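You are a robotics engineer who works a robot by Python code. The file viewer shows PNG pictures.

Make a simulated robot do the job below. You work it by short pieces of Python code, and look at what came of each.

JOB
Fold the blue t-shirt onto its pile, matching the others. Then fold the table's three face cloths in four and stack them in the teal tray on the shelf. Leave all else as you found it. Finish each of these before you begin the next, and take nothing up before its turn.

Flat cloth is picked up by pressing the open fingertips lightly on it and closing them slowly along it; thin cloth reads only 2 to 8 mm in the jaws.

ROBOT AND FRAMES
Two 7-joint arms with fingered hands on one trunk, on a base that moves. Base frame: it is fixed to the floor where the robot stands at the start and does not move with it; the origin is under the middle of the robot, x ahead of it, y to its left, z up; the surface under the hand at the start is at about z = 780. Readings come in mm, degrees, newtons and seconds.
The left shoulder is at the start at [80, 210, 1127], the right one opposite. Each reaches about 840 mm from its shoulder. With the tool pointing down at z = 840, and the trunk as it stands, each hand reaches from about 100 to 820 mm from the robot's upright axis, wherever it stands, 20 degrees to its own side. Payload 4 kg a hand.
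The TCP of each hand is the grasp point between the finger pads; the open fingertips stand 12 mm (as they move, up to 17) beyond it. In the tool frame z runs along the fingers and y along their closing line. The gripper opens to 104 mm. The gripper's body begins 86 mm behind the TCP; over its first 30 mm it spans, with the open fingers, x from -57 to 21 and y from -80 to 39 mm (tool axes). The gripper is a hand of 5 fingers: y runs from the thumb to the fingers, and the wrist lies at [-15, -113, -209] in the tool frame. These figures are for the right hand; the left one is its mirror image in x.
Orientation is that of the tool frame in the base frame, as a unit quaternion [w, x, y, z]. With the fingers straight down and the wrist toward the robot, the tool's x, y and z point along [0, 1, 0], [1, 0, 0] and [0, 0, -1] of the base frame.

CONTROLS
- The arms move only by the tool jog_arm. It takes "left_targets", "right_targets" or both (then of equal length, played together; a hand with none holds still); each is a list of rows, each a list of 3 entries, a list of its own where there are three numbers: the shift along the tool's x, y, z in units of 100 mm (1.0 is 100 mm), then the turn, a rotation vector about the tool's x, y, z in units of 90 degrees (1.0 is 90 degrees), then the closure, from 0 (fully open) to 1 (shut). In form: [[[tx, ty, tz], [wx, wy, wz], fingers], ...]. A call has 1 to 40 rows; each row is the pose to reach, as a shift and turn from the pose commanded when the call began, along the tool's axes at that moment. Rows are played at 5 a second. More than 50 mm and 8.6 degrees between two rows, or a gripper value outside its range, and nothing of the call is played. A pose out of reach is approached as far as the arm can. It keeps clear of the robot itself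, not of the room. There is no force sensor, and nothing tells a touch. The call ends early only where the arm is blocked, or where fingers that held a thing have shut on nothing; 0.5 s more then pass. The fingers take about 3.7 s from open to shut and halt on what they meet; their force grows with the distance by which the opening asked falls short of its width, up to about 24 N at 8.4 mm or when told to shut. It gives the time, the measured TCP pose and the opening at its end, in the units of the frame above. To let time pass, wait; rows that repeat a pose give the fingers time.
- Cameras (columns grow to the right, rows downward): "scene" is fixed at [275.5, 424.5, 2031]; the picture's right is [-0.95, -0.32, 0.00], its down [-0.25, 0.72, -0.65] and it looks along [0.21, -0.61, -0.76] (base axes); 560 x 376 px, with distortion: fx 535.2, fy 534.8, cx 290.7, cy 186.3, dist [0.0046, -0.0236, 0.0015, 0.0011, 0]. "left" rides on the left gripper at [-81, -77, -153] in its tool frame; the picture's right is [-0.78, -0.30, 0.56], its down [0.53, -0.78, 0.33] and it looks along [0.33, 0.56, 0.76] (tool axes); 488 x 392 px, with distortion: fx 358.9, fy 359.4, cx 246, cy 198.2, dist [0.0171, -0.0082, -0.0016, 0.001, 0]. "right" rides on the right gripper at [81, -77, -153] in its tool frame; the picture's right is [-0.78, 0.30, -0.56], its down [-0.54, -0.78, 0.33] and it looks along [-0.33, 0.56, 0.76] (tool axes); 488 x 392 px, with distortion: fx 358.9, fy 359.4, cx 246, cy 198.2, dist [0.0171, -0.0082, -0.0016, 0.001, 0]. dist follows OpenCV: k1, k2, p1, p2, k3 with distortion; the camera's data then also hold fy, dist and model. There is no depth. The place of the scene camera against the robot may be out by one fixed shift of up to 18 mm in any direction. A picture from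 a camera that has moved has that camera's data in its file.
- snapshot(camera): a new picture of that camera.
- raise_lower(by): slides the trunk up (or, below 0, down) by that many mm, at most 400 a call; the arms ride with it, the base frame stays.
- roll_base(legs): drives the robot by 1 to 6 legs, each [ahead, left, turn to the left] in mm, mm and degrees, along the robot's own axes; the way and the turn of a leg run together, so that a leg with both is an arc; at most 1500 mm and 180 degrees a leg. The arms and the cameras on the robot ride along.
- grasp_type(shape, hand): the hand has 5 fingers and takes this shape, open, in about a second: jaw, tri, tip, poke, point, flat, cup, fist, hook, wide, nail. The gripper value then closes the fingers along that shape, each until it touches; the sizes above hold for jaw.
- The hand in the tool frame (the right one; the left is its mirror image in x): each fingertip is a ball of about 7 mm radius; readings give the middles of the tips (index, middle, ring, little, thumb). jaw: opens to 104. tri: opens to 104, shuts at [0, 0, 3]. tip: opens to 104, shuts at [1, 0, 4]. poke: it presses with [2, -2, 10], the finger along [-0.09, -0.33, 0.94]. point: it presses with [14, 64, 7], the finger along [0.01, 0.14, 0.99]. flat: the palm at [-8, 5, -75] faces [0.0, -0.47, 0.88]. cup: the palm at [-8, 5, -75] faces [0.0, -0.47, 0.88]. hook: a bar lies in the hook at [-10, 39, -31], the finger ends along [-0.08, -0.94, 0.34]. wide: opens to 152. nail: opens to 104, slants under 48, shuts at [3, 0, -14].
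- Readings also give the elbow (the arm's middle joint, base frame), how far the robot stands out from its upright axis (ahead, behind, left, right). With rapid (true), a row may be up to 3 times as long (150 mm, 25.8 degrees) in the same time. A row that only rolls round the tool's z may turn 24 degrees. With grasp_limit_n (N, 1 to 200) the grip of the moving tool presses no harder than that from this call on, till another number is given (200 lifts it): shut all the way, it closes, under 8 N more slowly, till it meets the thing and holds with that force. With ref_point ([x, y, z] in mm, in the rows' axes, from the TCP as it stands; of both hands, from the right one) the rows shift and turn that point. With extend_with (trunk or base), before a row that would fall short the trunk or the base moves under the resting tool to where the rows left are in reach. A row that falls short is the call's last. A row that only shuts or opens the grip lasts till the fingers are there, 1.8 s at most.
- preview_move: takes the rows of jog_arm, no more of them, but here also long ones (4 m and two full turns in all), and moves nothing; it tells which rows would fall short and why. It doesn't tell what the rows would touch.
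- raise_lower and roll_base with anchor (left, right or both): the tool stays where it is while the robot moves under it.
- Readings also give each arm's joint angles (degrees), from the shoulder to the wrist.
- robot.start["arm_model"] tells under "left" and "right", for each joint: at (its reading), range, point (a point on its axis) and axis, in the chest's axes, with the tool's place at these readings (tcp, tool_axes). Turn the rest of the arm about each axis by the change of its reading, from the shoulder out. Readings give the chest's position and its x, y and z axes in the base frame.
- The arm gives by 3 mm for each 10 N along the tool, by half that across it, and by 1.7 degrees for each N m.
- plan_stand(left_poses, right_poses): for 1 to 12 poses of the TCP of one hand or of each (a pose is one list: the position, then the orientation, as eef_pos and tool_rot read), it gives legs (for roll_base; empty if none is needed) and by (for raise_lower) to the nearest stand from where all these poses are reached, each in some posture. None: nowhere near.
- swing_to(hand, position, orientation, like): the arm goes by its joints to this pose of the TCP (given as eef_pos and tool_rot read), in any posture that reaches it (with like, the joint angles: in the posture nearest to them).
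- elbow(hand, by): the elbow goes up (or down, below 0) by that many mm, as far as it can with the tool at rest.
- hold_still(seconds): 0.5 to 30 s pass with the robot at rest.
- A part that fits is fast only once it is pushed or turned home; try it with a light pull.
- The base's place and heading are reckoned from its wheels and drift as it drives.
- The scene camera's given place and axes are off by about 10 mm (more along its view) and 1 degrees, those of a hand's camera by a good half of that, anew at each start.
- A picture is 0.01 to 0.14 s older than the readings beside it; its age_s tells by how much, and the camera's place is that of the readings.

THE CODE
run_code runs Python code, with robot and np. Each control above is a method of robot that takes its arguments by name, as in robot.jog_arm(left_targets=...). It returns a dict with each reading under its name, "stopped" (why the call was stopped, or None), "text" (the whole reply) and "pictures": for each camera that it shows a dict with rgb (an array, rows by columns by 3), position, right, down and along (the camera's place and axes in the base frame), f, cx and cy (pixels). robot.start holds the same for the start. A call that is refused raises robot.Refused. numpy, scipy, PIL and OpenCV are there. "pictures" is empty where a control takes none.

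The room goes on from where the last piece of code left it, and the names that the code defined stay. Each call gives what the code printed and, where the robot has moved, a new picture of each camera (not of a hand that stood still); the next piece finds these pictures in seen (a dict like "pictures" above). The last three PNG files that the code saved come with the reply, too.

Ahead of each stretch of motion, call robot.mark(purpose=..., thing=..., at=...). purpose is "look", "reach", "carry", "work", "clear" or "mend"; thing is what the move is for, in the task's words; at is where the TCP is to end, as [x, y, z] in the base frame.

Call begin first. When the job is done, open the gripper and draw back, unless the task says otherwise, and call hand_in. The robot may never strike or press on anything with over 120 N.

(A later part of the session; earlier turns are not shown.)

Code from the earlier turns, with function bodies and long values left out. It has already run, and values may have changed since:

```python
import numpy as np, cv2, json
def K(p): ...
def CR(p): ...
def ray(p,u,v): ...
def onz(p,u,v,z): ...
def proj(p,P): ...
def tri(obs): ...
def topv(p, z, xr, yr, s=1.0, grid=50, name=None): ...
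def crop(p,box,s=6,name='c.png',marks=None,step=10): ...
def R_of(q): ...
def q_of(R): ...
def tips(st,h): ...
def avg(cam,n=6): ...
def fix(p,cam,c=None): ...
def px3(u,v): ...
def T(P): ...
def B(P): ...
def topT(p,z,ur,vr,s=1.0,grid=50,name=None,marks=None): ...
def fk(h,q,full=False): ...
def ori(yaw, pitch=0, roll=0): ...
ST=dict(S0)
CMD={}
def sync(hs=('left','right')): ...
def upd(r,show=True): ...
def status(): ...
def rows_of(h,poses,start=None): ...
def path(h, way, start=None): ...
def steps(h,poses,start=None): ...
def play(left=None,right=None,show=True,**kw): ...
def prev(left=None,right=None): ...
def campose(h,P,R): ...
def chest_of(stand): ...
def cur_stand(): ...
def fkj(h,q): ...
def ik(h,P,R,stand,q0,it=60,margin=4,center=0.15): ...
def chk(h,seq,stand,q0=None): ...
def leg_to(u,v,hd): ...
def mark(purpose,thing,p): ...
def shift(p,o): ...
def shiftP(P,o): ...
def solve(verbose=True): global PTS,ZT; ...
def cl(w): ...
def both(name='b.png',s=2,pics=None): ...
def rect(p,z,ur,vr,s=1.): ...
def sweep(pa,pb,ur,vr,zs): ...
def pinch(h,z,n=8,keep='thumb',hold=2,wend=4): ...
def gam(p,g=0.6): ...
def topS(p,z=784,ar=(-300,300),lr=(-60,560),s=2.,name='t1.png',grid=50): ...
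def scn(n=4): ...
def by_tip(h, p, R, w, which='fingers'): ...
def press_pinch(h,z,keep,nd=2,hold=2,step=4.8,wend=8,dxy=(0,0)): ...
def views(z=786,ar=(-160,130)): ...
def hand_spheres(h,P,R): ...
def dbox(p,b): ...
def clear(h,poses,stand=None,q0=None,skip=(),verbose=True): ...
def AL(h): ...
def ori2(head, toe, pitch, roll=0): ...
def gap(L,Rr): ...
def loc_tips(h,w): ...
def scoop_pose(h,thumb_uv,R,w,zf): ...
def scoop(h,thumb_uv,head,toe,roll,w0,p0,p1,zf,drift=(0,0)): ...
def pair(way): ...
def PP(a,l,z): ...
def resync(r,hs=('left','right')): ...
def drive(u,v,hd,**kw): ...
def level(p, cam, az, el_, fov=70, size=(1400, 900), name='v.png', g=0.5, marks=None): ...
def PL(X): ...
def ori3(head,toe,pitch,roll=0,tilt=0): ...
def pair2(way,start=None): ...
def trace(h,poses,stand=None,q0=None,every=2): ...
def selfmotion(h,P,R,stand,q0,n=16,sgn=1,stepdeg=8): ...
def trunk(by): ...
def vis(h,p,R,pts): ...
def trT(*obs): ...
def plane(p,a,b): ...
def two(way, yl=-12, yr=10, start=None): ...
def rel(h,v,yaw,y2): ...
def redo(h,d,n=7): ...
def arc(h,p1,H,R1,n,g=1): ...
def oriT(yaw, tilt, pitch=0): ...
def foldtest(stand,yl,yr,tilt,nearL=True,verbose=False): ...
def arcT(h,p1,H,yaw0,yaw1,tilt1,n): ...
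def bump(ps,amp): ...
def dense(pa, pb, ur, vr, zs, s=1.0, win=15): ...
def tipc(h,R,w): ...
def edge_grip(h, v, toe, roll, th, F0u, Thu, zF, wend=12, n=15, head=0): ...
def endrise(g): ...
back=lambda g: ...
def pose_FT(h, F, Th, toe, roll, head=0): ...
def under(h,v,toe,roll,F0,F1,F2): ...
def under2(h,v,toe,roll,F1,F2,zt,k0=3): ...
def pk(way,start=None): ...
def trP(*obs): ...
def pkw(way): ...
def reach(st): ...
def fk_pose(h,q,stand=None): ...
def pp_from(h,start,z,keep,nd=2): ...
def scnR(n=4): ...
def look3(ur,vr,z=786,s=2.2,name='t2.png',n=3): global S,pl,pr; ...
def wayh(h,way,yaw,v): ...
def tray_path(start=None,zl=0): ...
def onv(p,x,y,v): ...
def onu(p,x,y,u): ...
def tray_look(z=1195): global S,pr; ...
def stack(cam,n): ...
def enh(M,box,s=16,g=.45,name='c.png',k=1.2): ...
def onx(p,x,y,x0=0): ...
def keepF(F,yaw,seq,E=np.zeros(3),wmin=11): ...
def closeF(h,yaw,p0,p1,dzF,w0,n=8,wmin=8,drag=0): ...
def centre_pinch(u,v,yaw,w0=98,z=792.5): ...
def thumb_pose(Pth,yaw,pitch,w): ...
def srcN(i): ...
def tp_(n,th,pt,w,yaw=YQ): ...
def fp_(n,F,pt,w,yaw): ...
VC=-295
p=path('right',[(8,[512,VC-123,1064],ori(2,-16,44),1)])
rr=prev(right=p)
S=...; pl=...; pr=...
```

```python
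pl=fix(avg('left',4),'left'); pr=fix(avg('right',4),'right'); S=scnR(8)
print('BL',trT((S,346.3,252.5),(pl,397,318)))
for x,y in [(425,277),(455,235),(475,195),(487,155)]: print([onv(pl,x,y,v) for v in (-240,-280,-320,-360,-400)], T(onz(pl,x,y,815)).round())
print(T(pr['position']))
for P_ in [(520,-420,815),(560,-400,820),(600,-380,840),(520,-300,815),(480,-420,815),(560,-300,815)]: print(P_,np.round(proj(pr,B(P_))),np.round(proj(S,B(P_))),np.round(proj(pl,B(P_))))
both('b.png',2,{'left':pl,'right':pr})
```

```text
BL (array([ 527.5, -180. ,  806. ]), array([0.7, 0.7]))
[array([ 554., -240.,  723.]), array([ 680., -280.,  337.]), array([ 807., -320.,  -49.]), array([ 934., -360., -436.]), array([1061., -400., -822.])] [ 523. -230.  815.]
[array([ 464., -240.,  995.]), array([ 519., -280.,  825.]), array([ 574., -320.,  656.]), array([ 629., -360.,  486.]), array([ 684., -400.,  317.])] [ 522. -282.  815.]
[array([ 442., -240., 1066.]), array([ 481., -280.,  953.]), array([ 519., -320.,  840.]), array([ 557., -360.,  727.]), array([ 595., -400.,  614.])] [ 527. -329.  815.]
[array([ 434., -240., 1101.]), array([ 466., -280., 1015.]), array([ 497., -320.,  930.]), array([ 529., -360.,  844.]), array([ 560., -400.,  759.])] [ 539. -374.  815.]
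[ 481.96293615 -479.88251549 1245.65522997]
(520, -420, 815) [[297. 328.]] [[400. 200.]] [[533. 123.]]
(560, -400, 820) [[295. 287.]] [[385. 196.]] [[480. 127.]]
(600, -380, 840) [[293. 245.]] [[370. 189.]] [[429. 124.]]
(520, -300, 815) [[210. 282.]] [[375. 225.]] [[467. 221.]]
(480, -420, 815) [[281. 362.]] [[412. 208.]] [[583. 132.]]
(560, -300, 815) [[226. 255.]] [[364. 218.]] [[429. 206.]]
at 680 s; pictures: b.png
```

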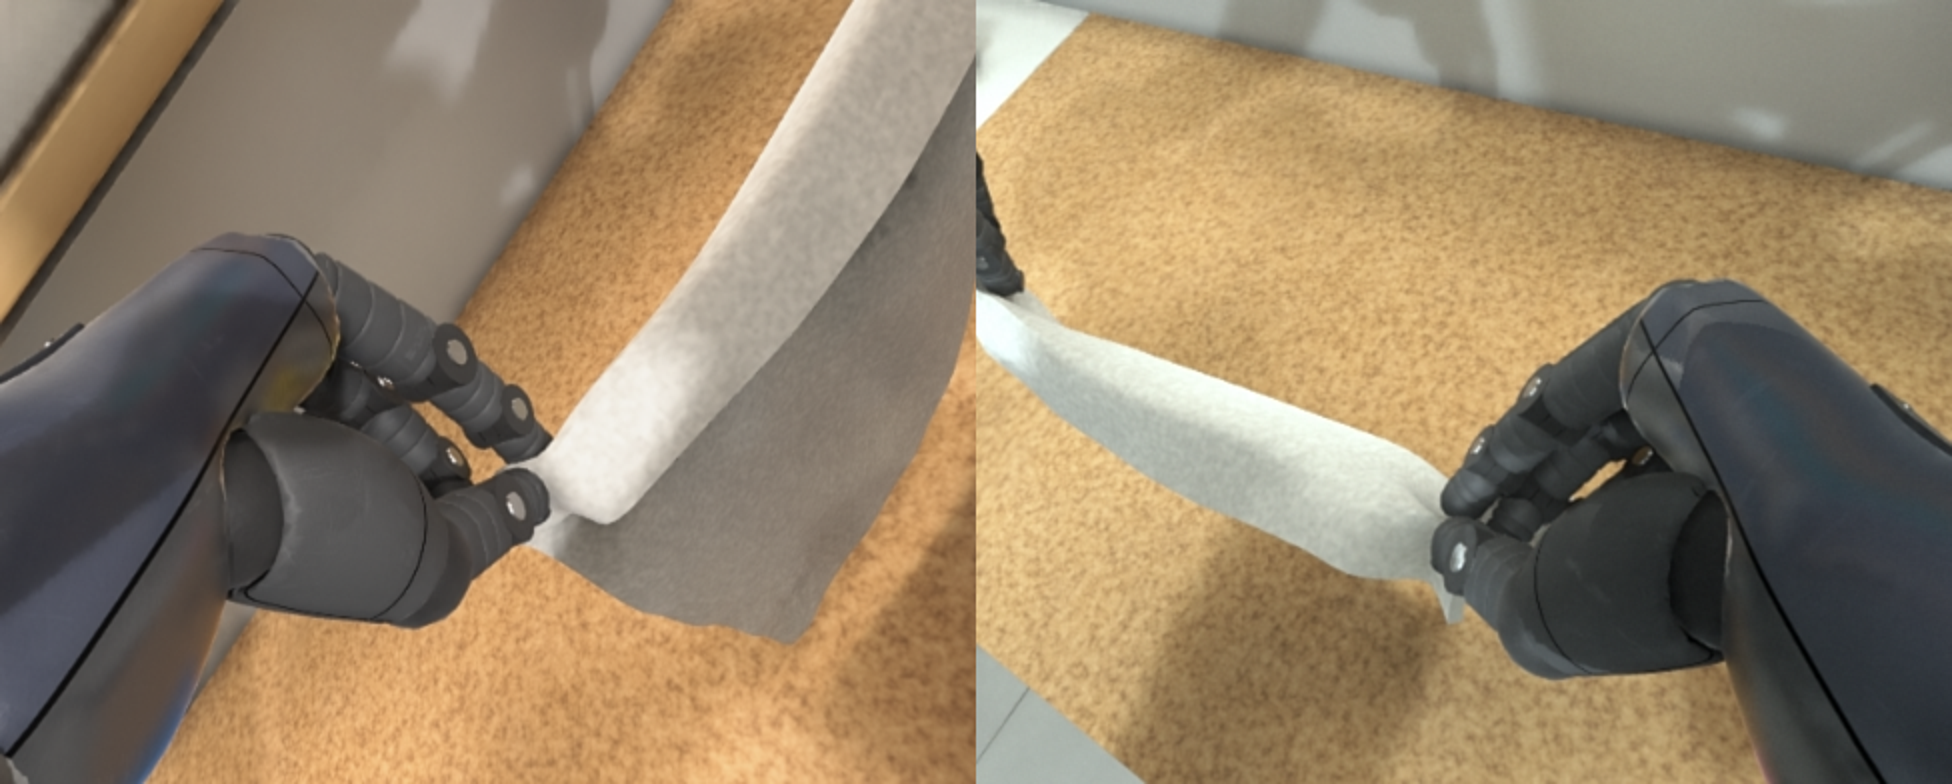

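```python
L=path('left',[(3,[526,VC+124,1038],ori(-26,7),1),(4,[580,VC+124,1004],ori(-20,10),1),(4,[650,VC+123,940],ori(-17,9),1),(5,[716,VC+122,872],ori(-15,6),1)])
R_=path('right',[(3,[522,VC-123,1036],ori(2,-14,44),1),(4,[580,VC-123,998],ori(3,-6,42),1),(4,[650,VC-123,937],ori(6,0,34),1),(5,[716,VC-123,871],ori(10,3,20),1)])
print(steps('left',L),steps('right',R_),gap(L,R_)); clear('left',L); clear('right',R_)
rr=prev(L,R_)
```

```text
(np.float64(25.4), np.float64(1.7)) (np.float64(24.8), np.float64(2.9)) (125, 15, 10, 10)
left ik err 0.0 {'shelf': (36, 15, 9)} q [ 31.  66. -76.  70.  46. -54.  24.]
right ik err 0.2 {'shelf': (33, 12, 9)} q [-32.  73.  86.  62. -31. -69. -43.]
every row is in reach
left fingertips at the last pose, as now bent (base frame): [[600.0, -448.0, 867.0], [606.0, -423.0, 870.0], [614.0, -409.0, 872.0], [625.0, -397.0, 884.0], [593.0, -436.0, 872.0]]
right fingertips at the last pose, as now bent (base frame): [[516.0, -659.0, 871.0], [507.0, -671.0, 867.0], [500.0, -685.0, 864.0], [497.0, -703.0, 870.0], [500.0, -657.0, 873.0]]
at 682 s; pictures: scene
```

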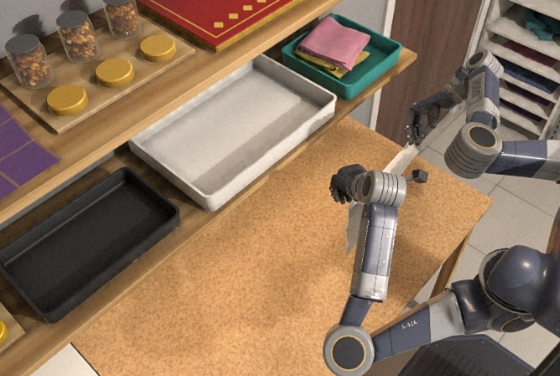

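```python
mark('work','white face cloth',[716,VC,872])
play(L,R_); print(ST['right_joint angles'],ST['left_joint angles'])
look3((480,800),(-500,-100),z=785,s=2.1)
crop(gam(S,.9),(270,130,430,290),7,'c.png')
```

```text
t 685.9 stopped None base [  49. -307.] -0.4 chest z 1163.2
  left [ 716.7 -169.3  871.4] err [ 0.7  3.7 -0.6] 0.6 w 0.0 tip z [859.3 862.2 864.2 877.  864.2] elbow [ 348.   60. 1031.]
  right [ 716.  -416.6  873.3] err [0.  1.4 2.3] 0.5 w 2.5 tip z [864.7 859.9 856.6 862.7 865.6] elbow [ 370. -346. 1127.]
[-32.0, 82.4, 101.0, 63.7, -42.4, -63.4, -52.4] [32.3, 64.8, -74.0, 70.7, 44.8, -54.6, 23.7]
at 686 s; pictures: scene, right, left, t2.png, b.png, c.png
```

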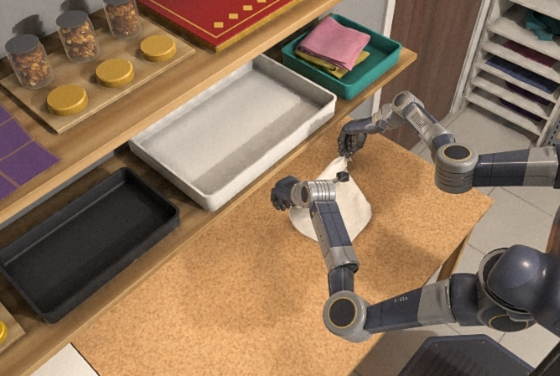

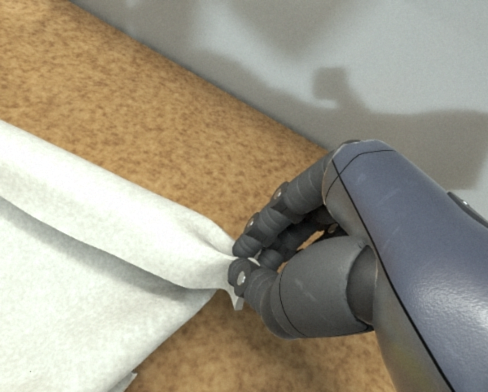

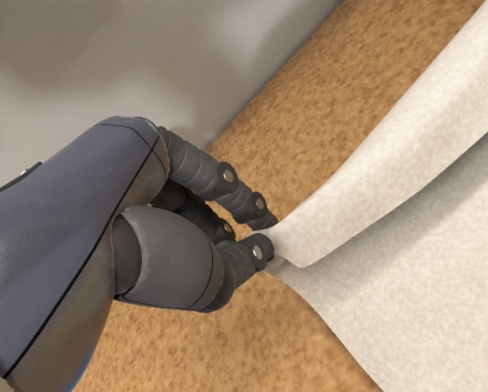

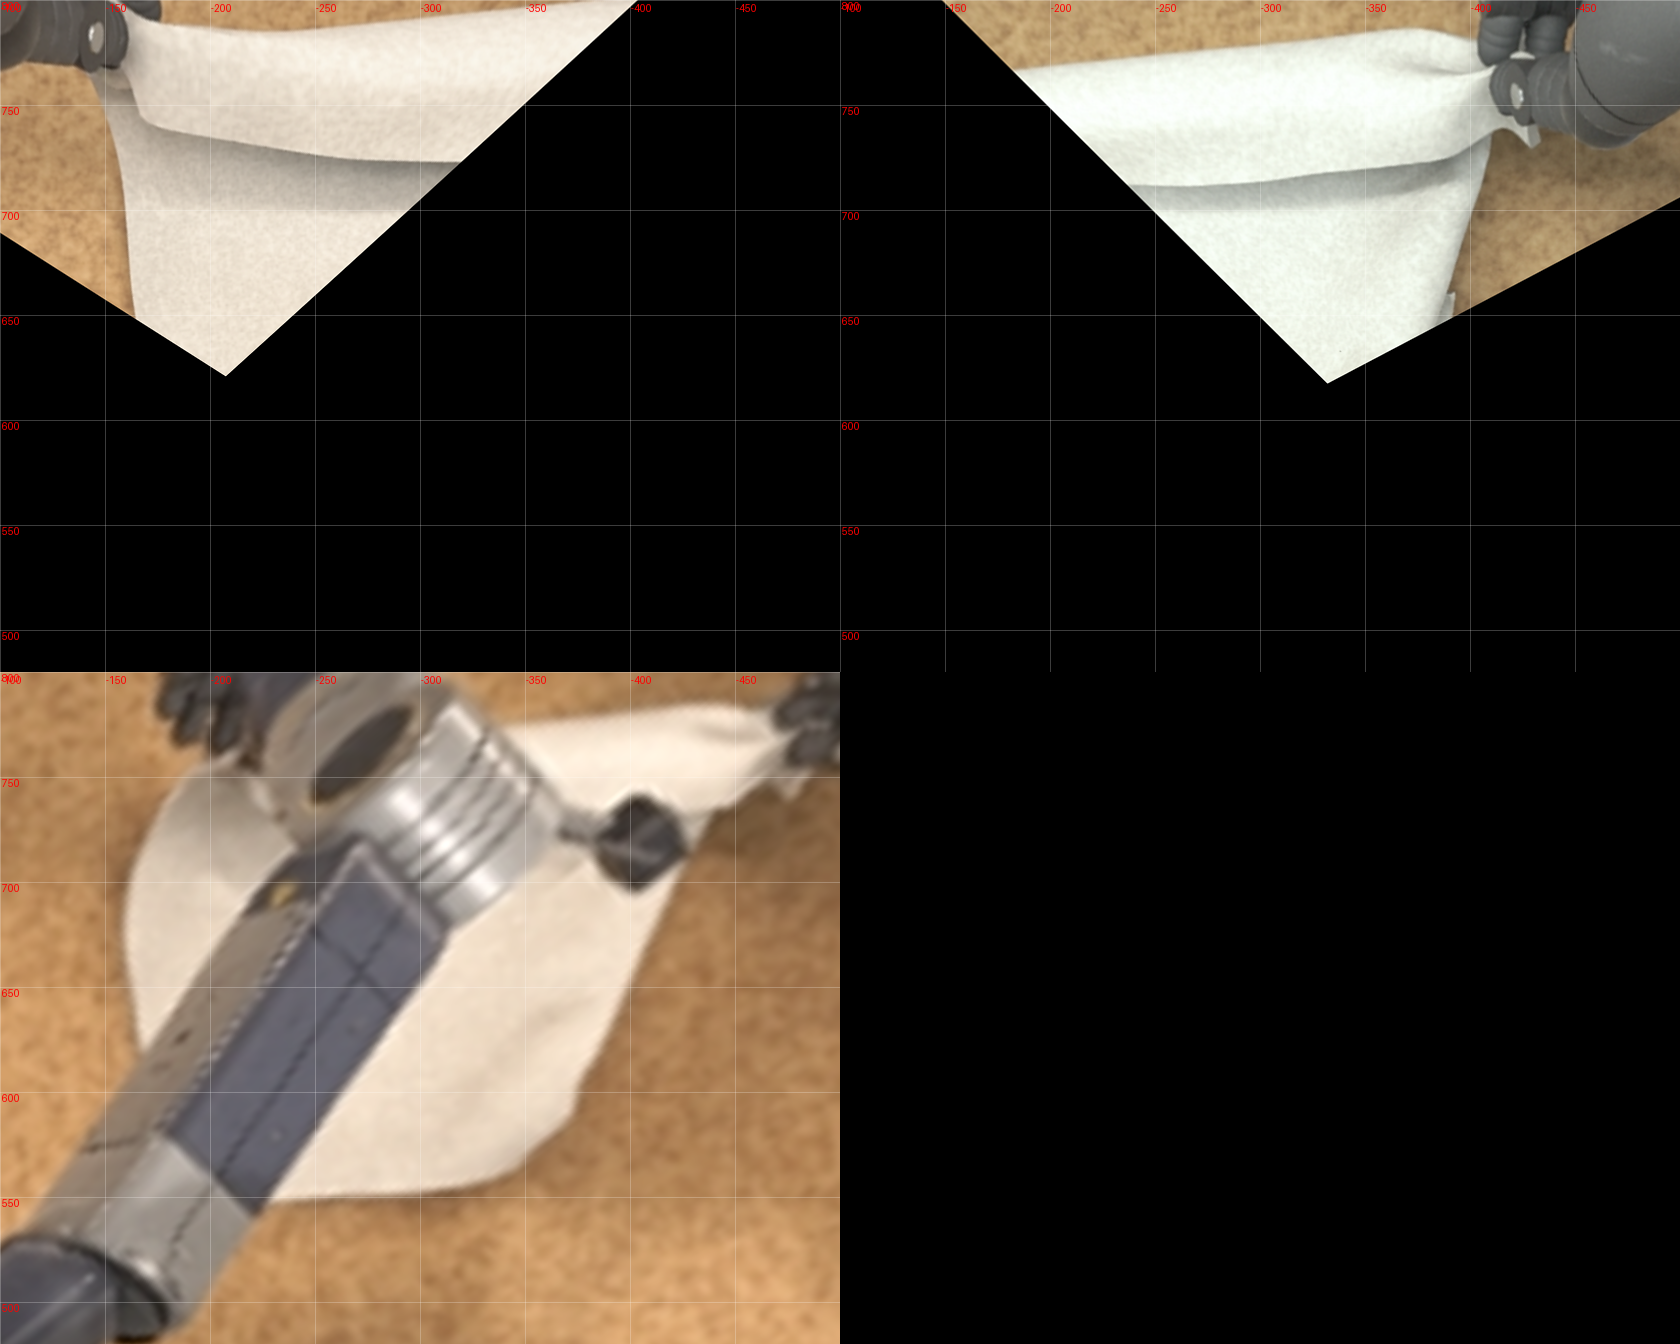

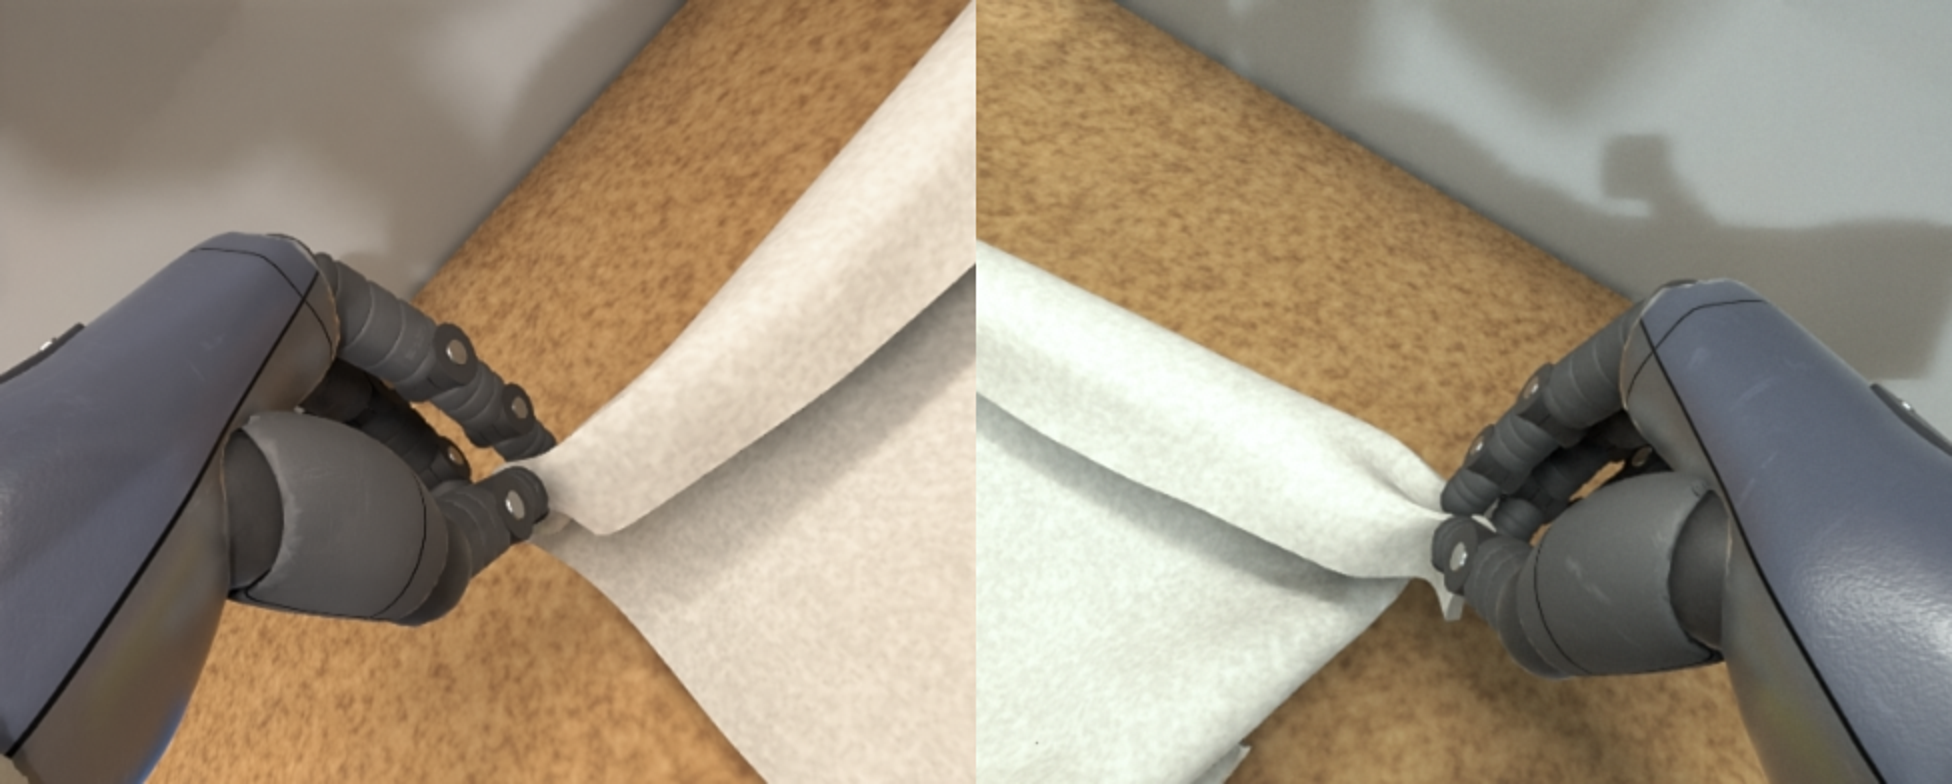

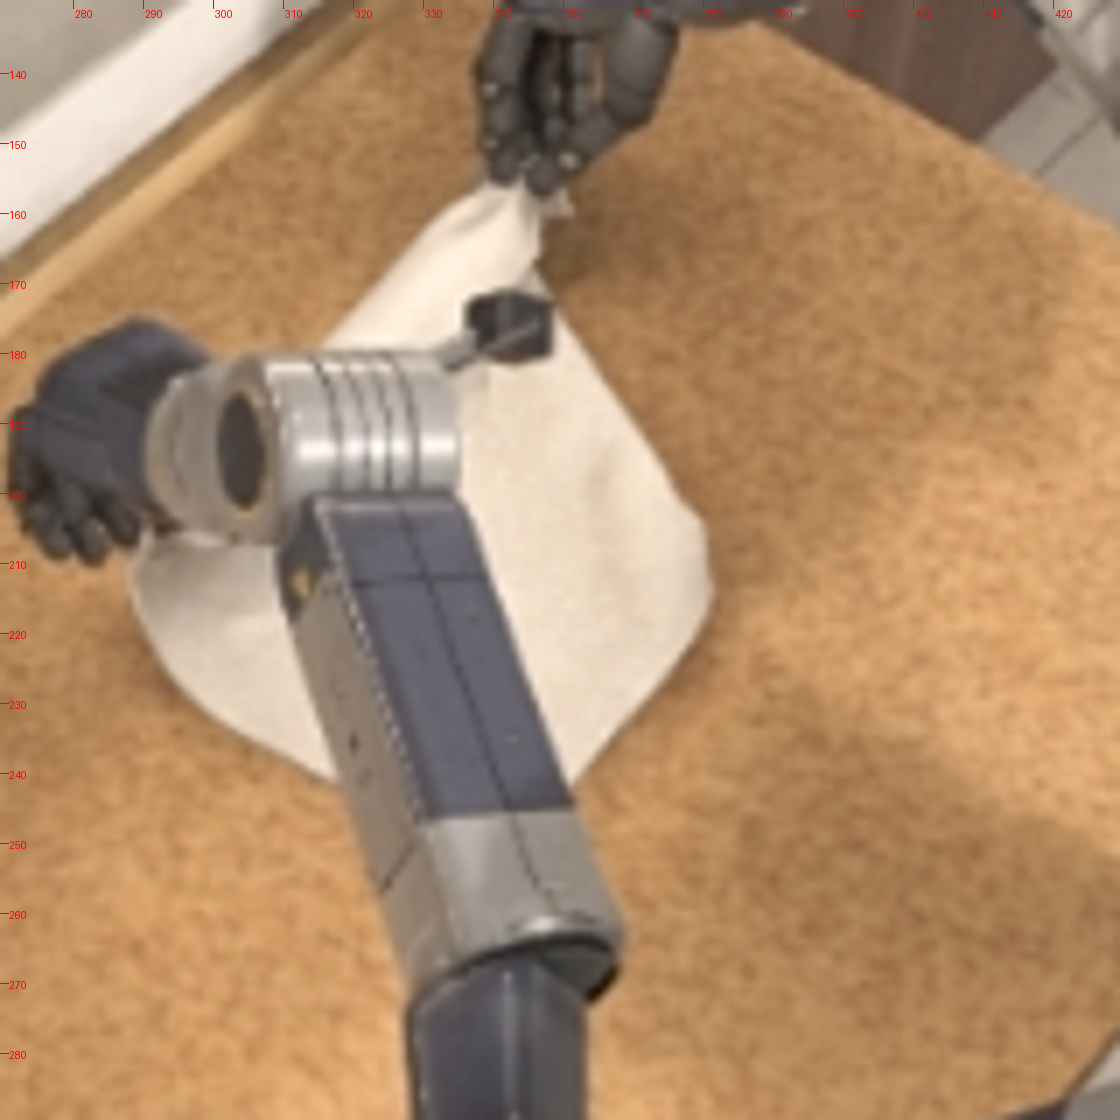

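```python
pr=fix(avg('right',10),'right'); pl=fix(avg('left',8),'left'); S=scnR(16)
crop(gam(pr,.6),(170,200,300,330),10,'d.png'); crop(gam(S,.8),(320,130,380,190),16,'c.png'); crop(gam(pl,.6),(215,195,335,305),10,'e.png')
print(ST['right_fingertips'],ST['left_fingertips'])
```

```text
[[1.7, 12.0, 3.1], [-11.8, 8.1, 3.0], [-28.3, 3.4, 0.1], [-42.8, 5.1, -11.6], [0.8, -2.2, 0.9]] [[-13.9, 12.8, 6.6], [10.4, 1.9, 2.4], [26.9, 0.3, 0.1], [42.8, 2.9, -12.5], [-7.0, 0.1, 0.2]]
at 686 s; pictures: d.png, c.png, e.png
```

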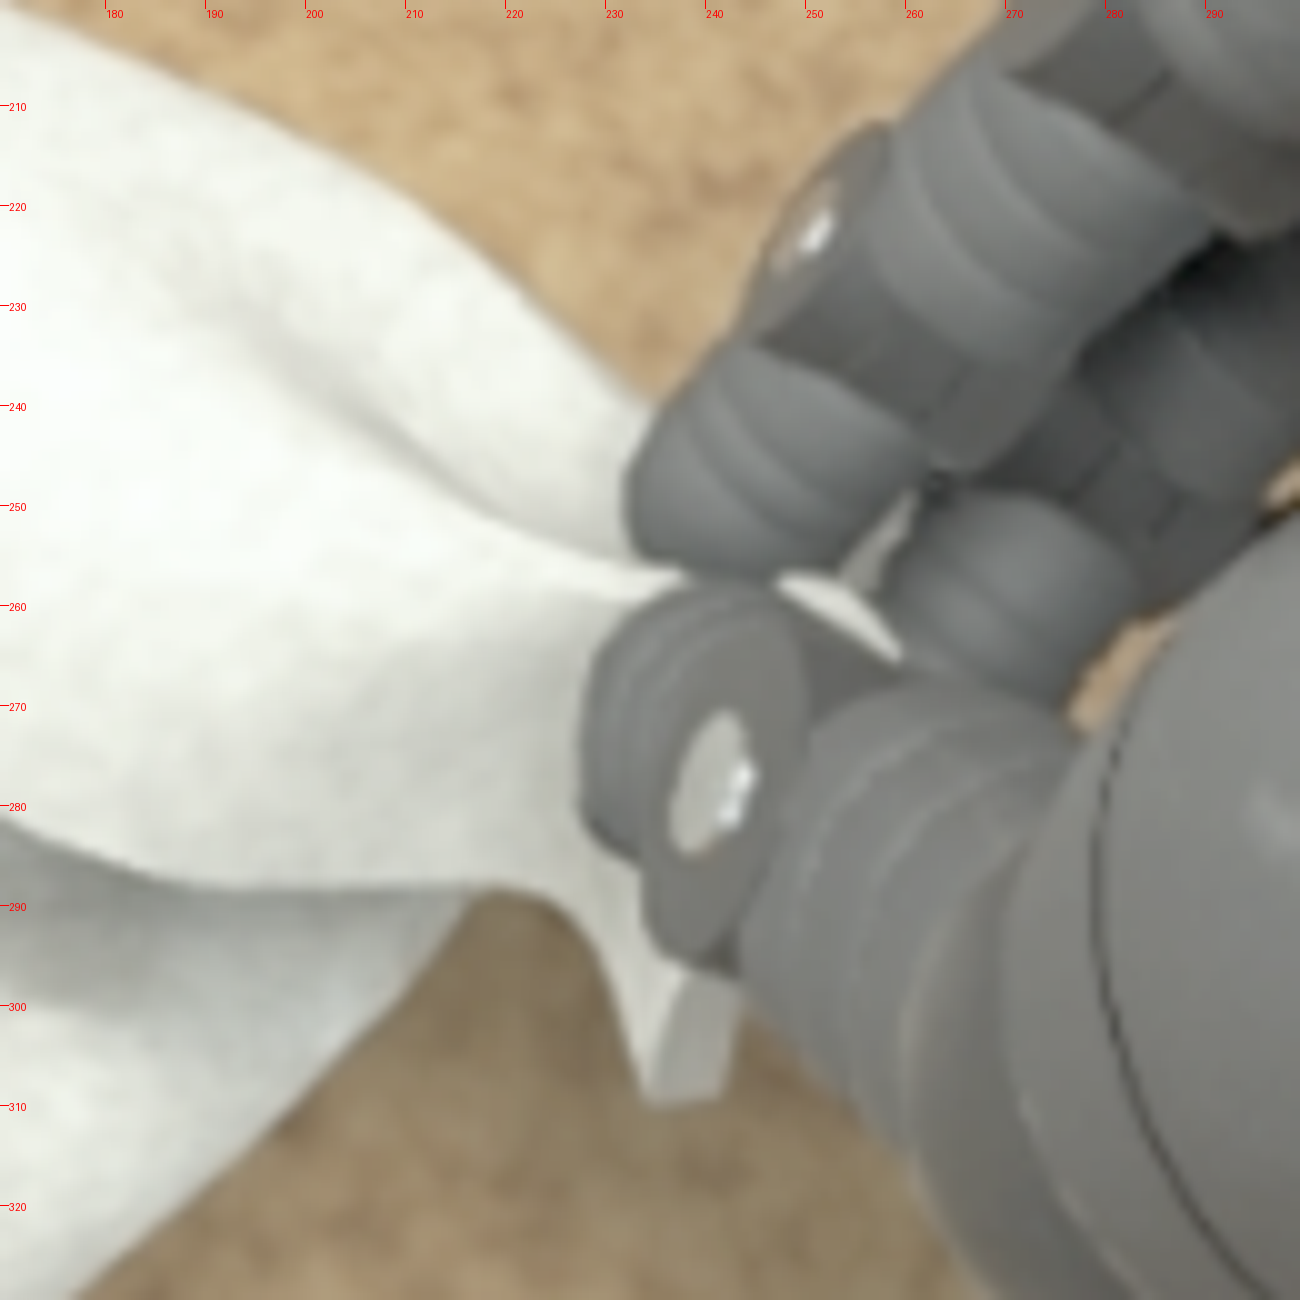

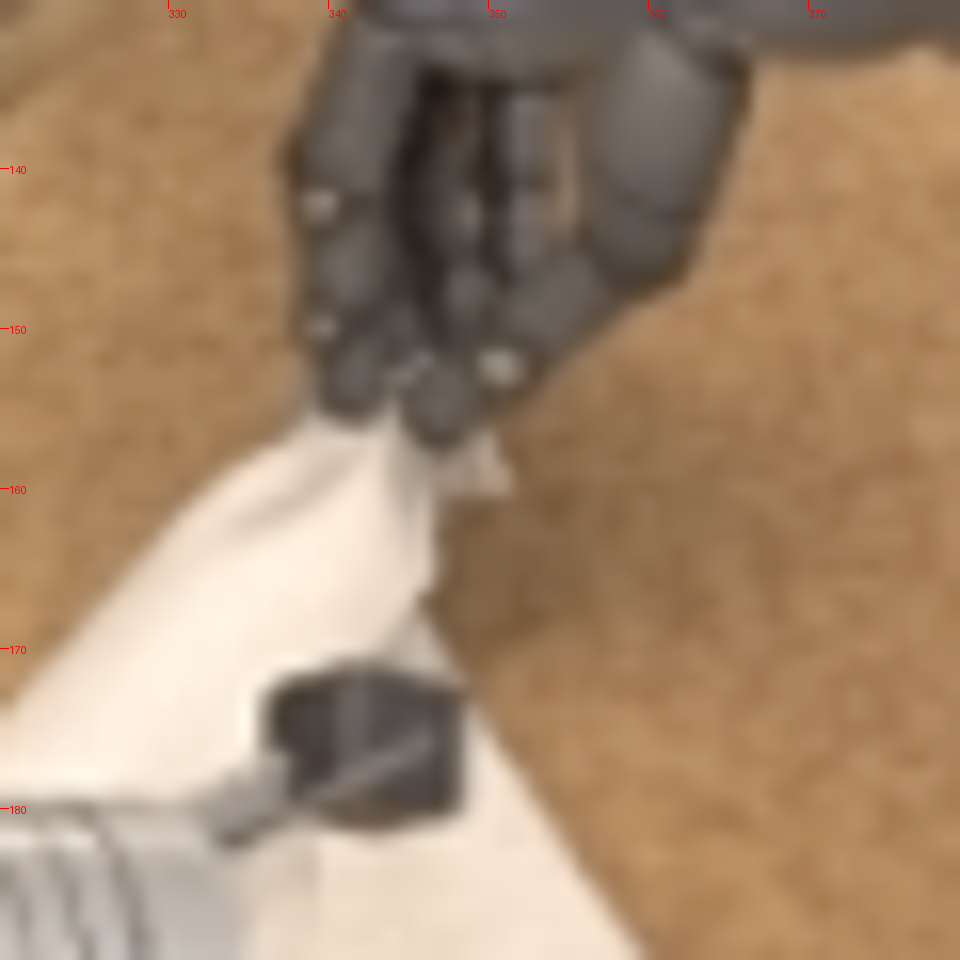

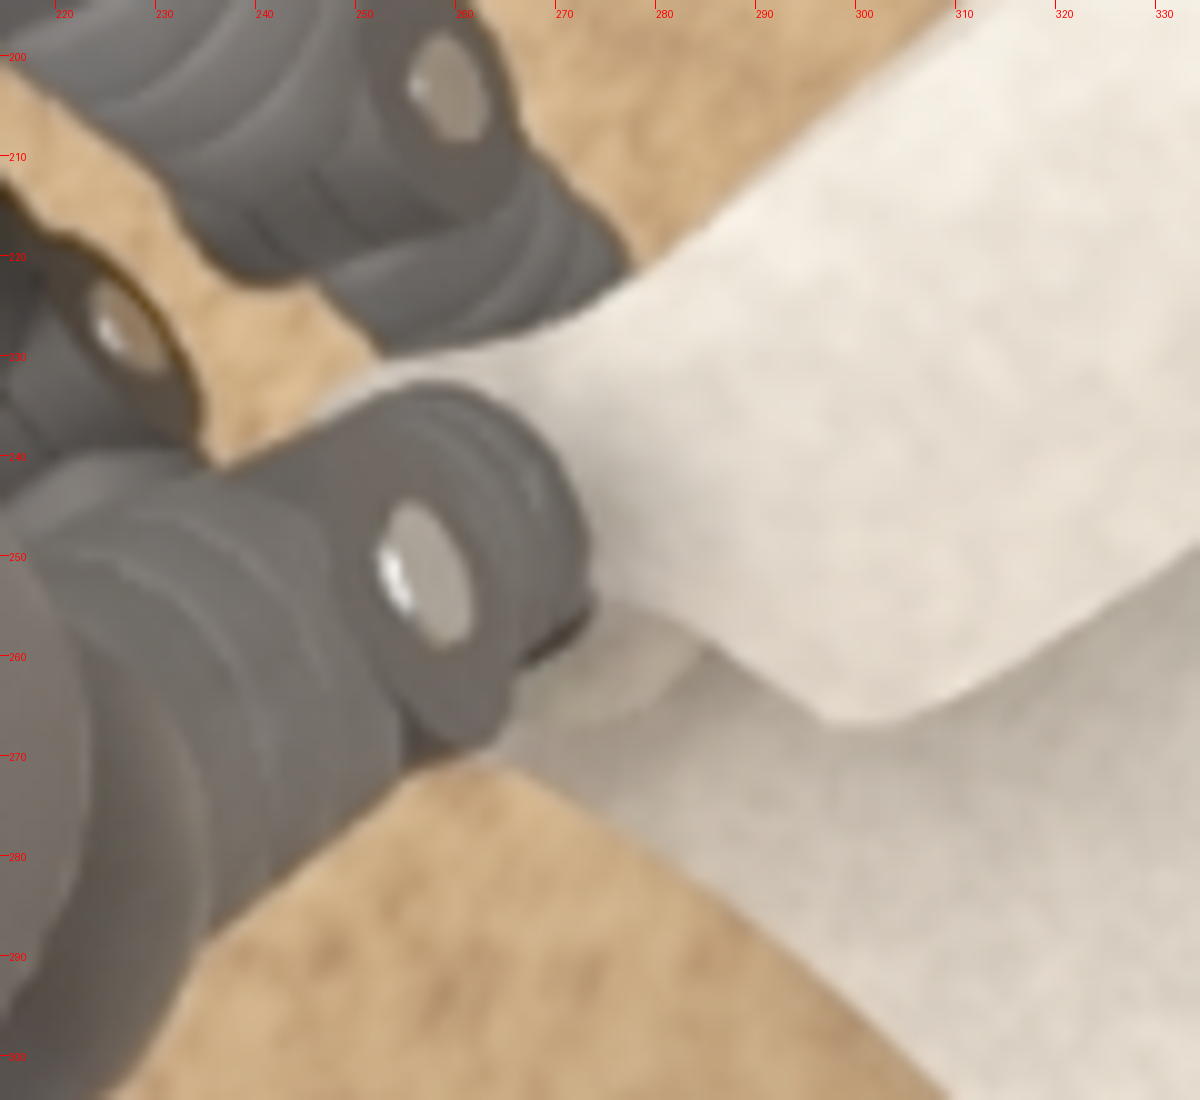

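```python
L=path('left',[(4,[650,VC+122,878],ori(-15,4),1),(4,[565,VC+122,860],ori(-16,3),1),(3,[508,VC+122,830],ori(-18,2),1),(3,[486,VC+122,803],ori(-20,2),1)])
R_=path('right',[(4,[650,VC-123,878],ori(10,3,10),1),(4,[565,VC-123,860],ori(10,2,3),1),(3,[508,VC-124,830],ori(10,2),1),(3,[486,VC-125,801],ori(10,2),1)])
print(steps('left',L),steps('right',R_),gap(L,R_)); clear('left',L); clear('right',R_)
rr=prev(L,R_)
if 'every row' in rr['text'] and gap(L,R_)[0]>=10:
    mark('mend','white face cloth',[486,VC-125,801])
    play(L,R_); print(ST['right_joint angles'],ST['left_joint angles'])
    look3((400,720),(-500,-100),z=785,s=2.1)
```

```text
(np.float64(23.4), np.float64(0.7)) (np.float64(23.3), np.float64(2.5)) (66, 10, 10, 10)
left ik err 0.0 {'shelf': (37, 0, 9), 'table': (34, 13, 0)} q [  71.   39. -102.  114.   23.  -66.   25.]
right ik err 0.1 {'shelf': (38, 0, 9), 'table': (32, 13, 0)} q [-84.  57. 110. 114. -21. -63. -55.]
every row is in reach
left fingertips at the last pose, as now bent (base frame): [[385.0, -362.0, 797.0], [393.0, -337.0, 800.0], [403.0, -325.0, 802.0], [415.0, -314.0, 814.0], [380.0, -349.0, 802.0]]
right fingertips at the last pose, as now bent (base frame): [[303.0, -574.0, 798.0], [295.0, -586.0, 799.0], [287.0, -601.0, 801.0], [284.0, -616.0, 813.0], [288.0, -571.0, 800.0]]
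t 689.0 stopped None base [  49. -307.] -0.4 chest z 1162.9
  left [ 486.7 -171.1  803.2] err [0.7 1.9 0.2] 0.5 w 0.0 tip z [790.2 793.9 796.  808.7 796. ] elbow [190. 114. 960.]
  right [ 486.3 -418.3  801.4] err [0.3 1.7 0.4] 0.4 w 2.2 tip z [791.8 791.2 794.5 806.3 793.4] elbow [ 168. -238. 1066.]
[-78.4, 69.4, 115.7, 113.8, -22.3, -57.3, -69.6] [69.7, 46.5, -105.0, 114.4, 24.7, -62.4, 32.8]
at 689 s; pictures: scene, right, left, t2.png, b.png
```

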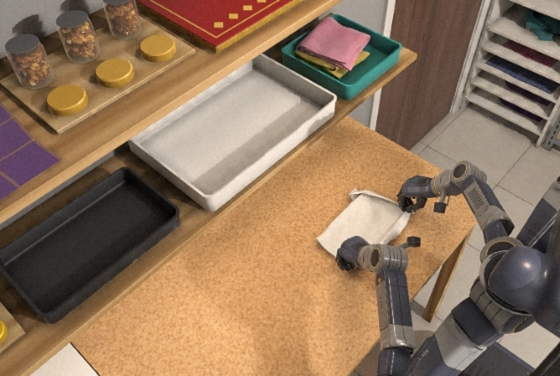

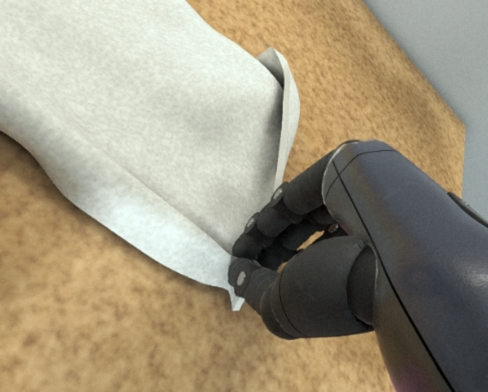

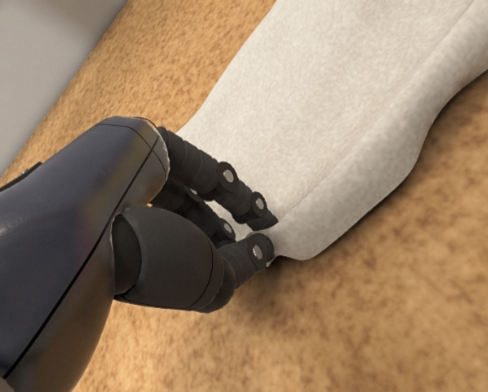

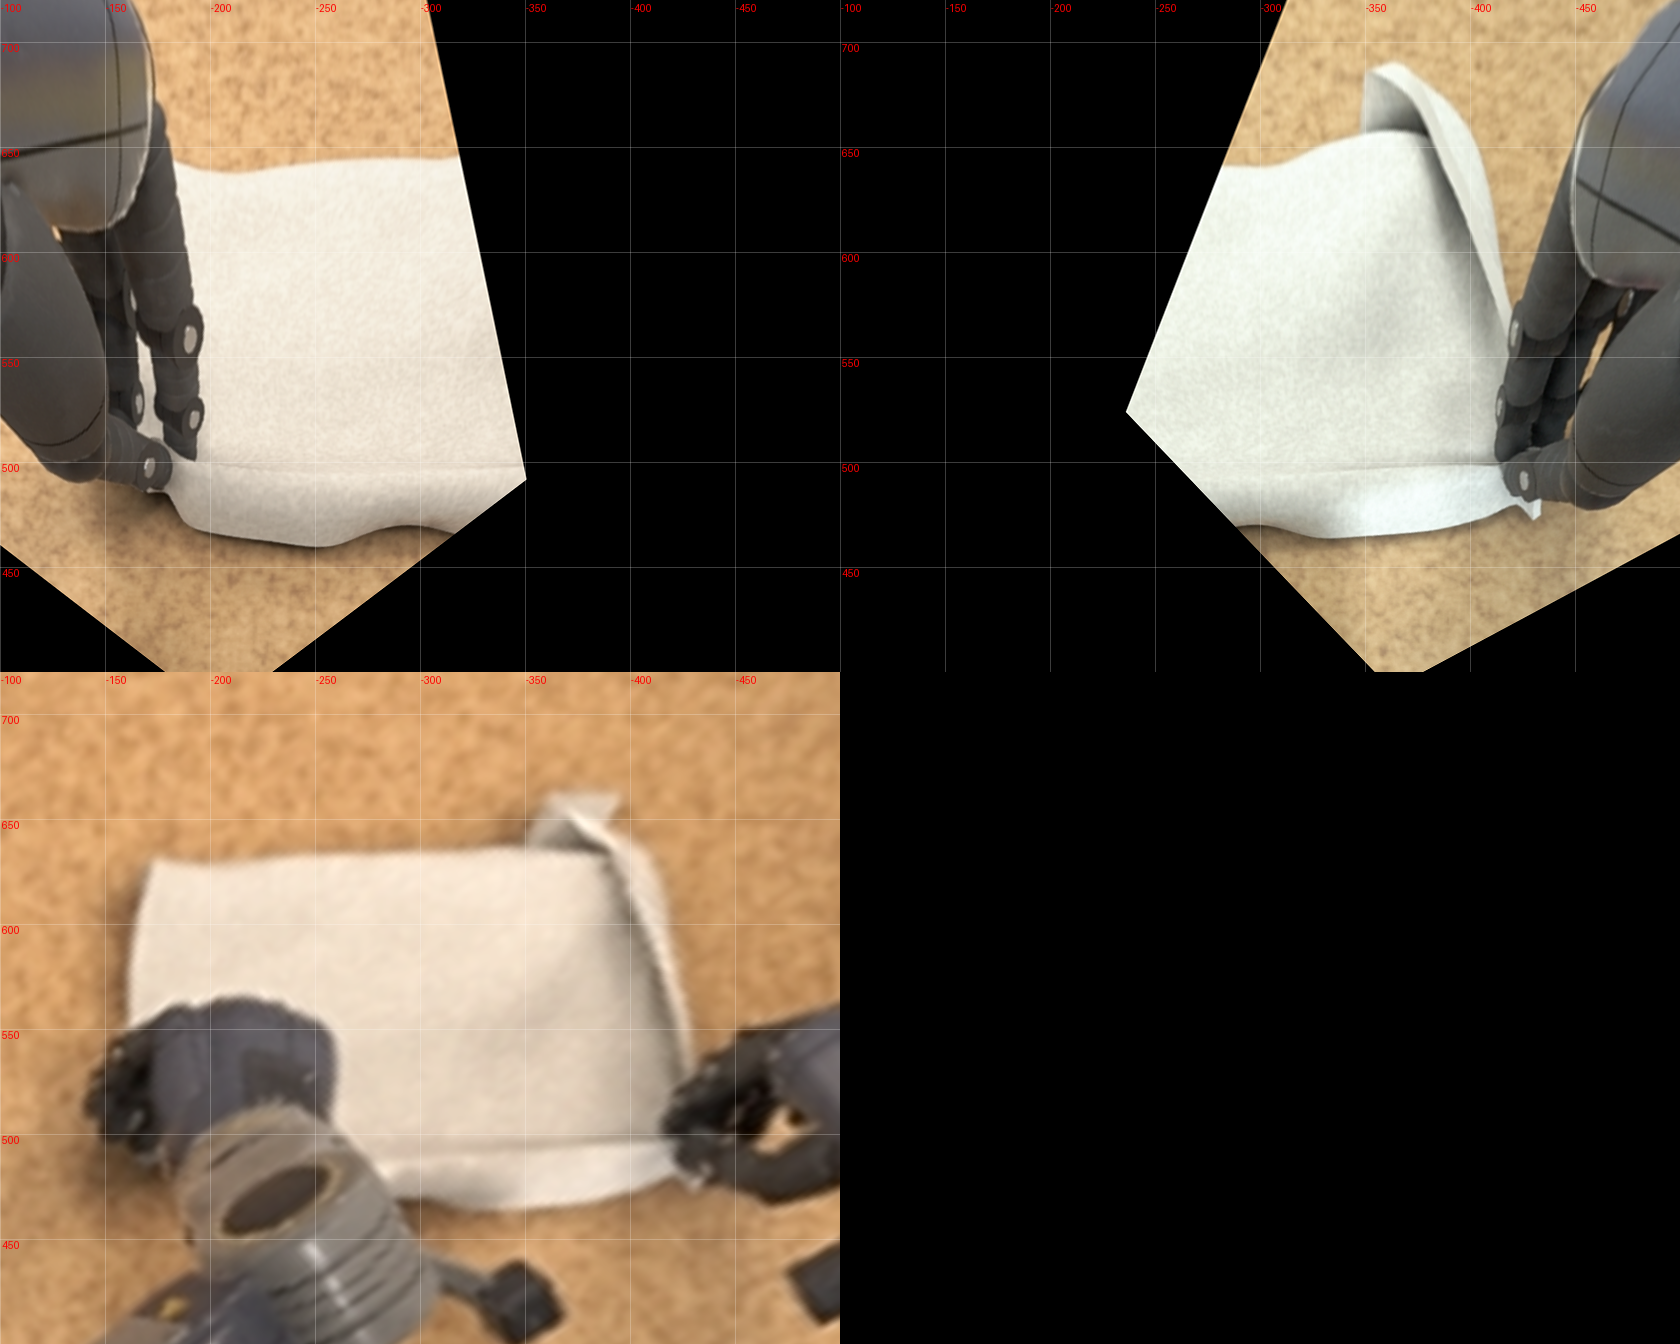

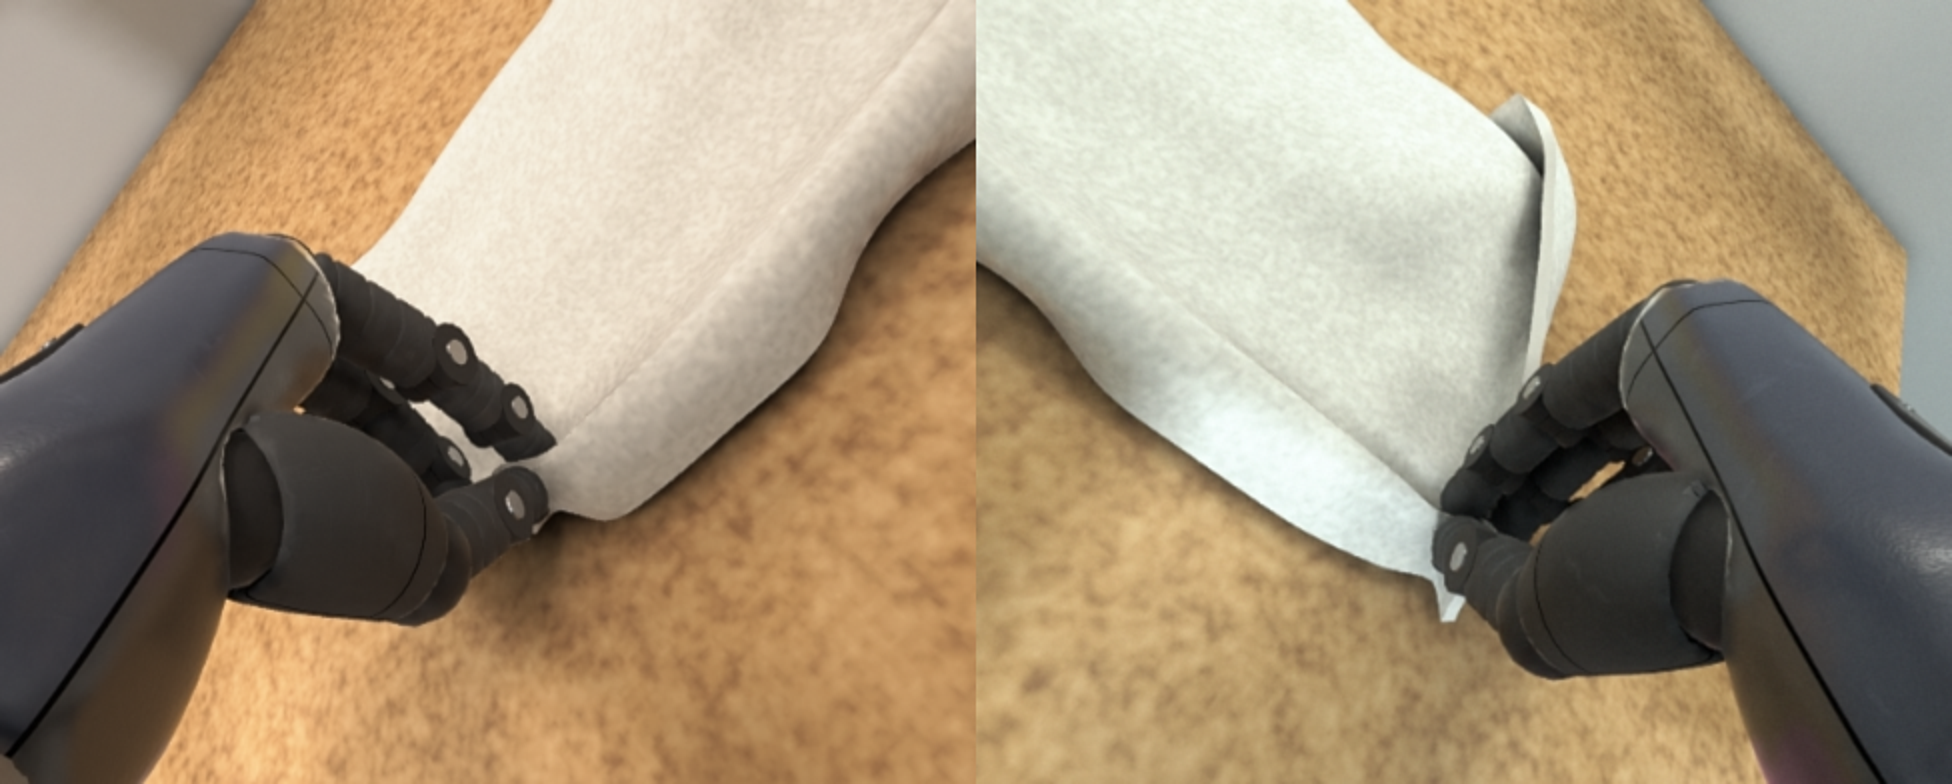

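```python
mark('mend','white face cloth',[470,-456,828])
R_=path('right',[(6,[471,-424,803],ori(10,2),cl(32)),(2,[467,-430,805],ori(10,2),cl(40)),(5,[470,-456,828],ori(10,2),cl(40))])
play(right=R_)
look3((400,720),(-500,-100),z=785,s=2.1)
crop(gam(pr,.8),(120,100,340,340),5,'d.png')
```

```text
t 692.1 stopped None base [  49. -307.] -0.4 chest z 1162.1
  left [ 486.8 -170.8  802.1] err [ 0.8  2.2 -0.9] 0.6 w 0.0 tip z [789.1 792.7 794.8 807.4 794.9] elbow [190. 114. 960.]
  right [ 470.1 -455.3  828.1] err [0.1 0.7 0.1] 0.4 w 39.1 tip z [817.6 818.6 821.8 834.6 816.8] elbow [ 186. -242. 1060.]
at 692 s; pictures: scene, right, t2.png, b.png, d.png
```

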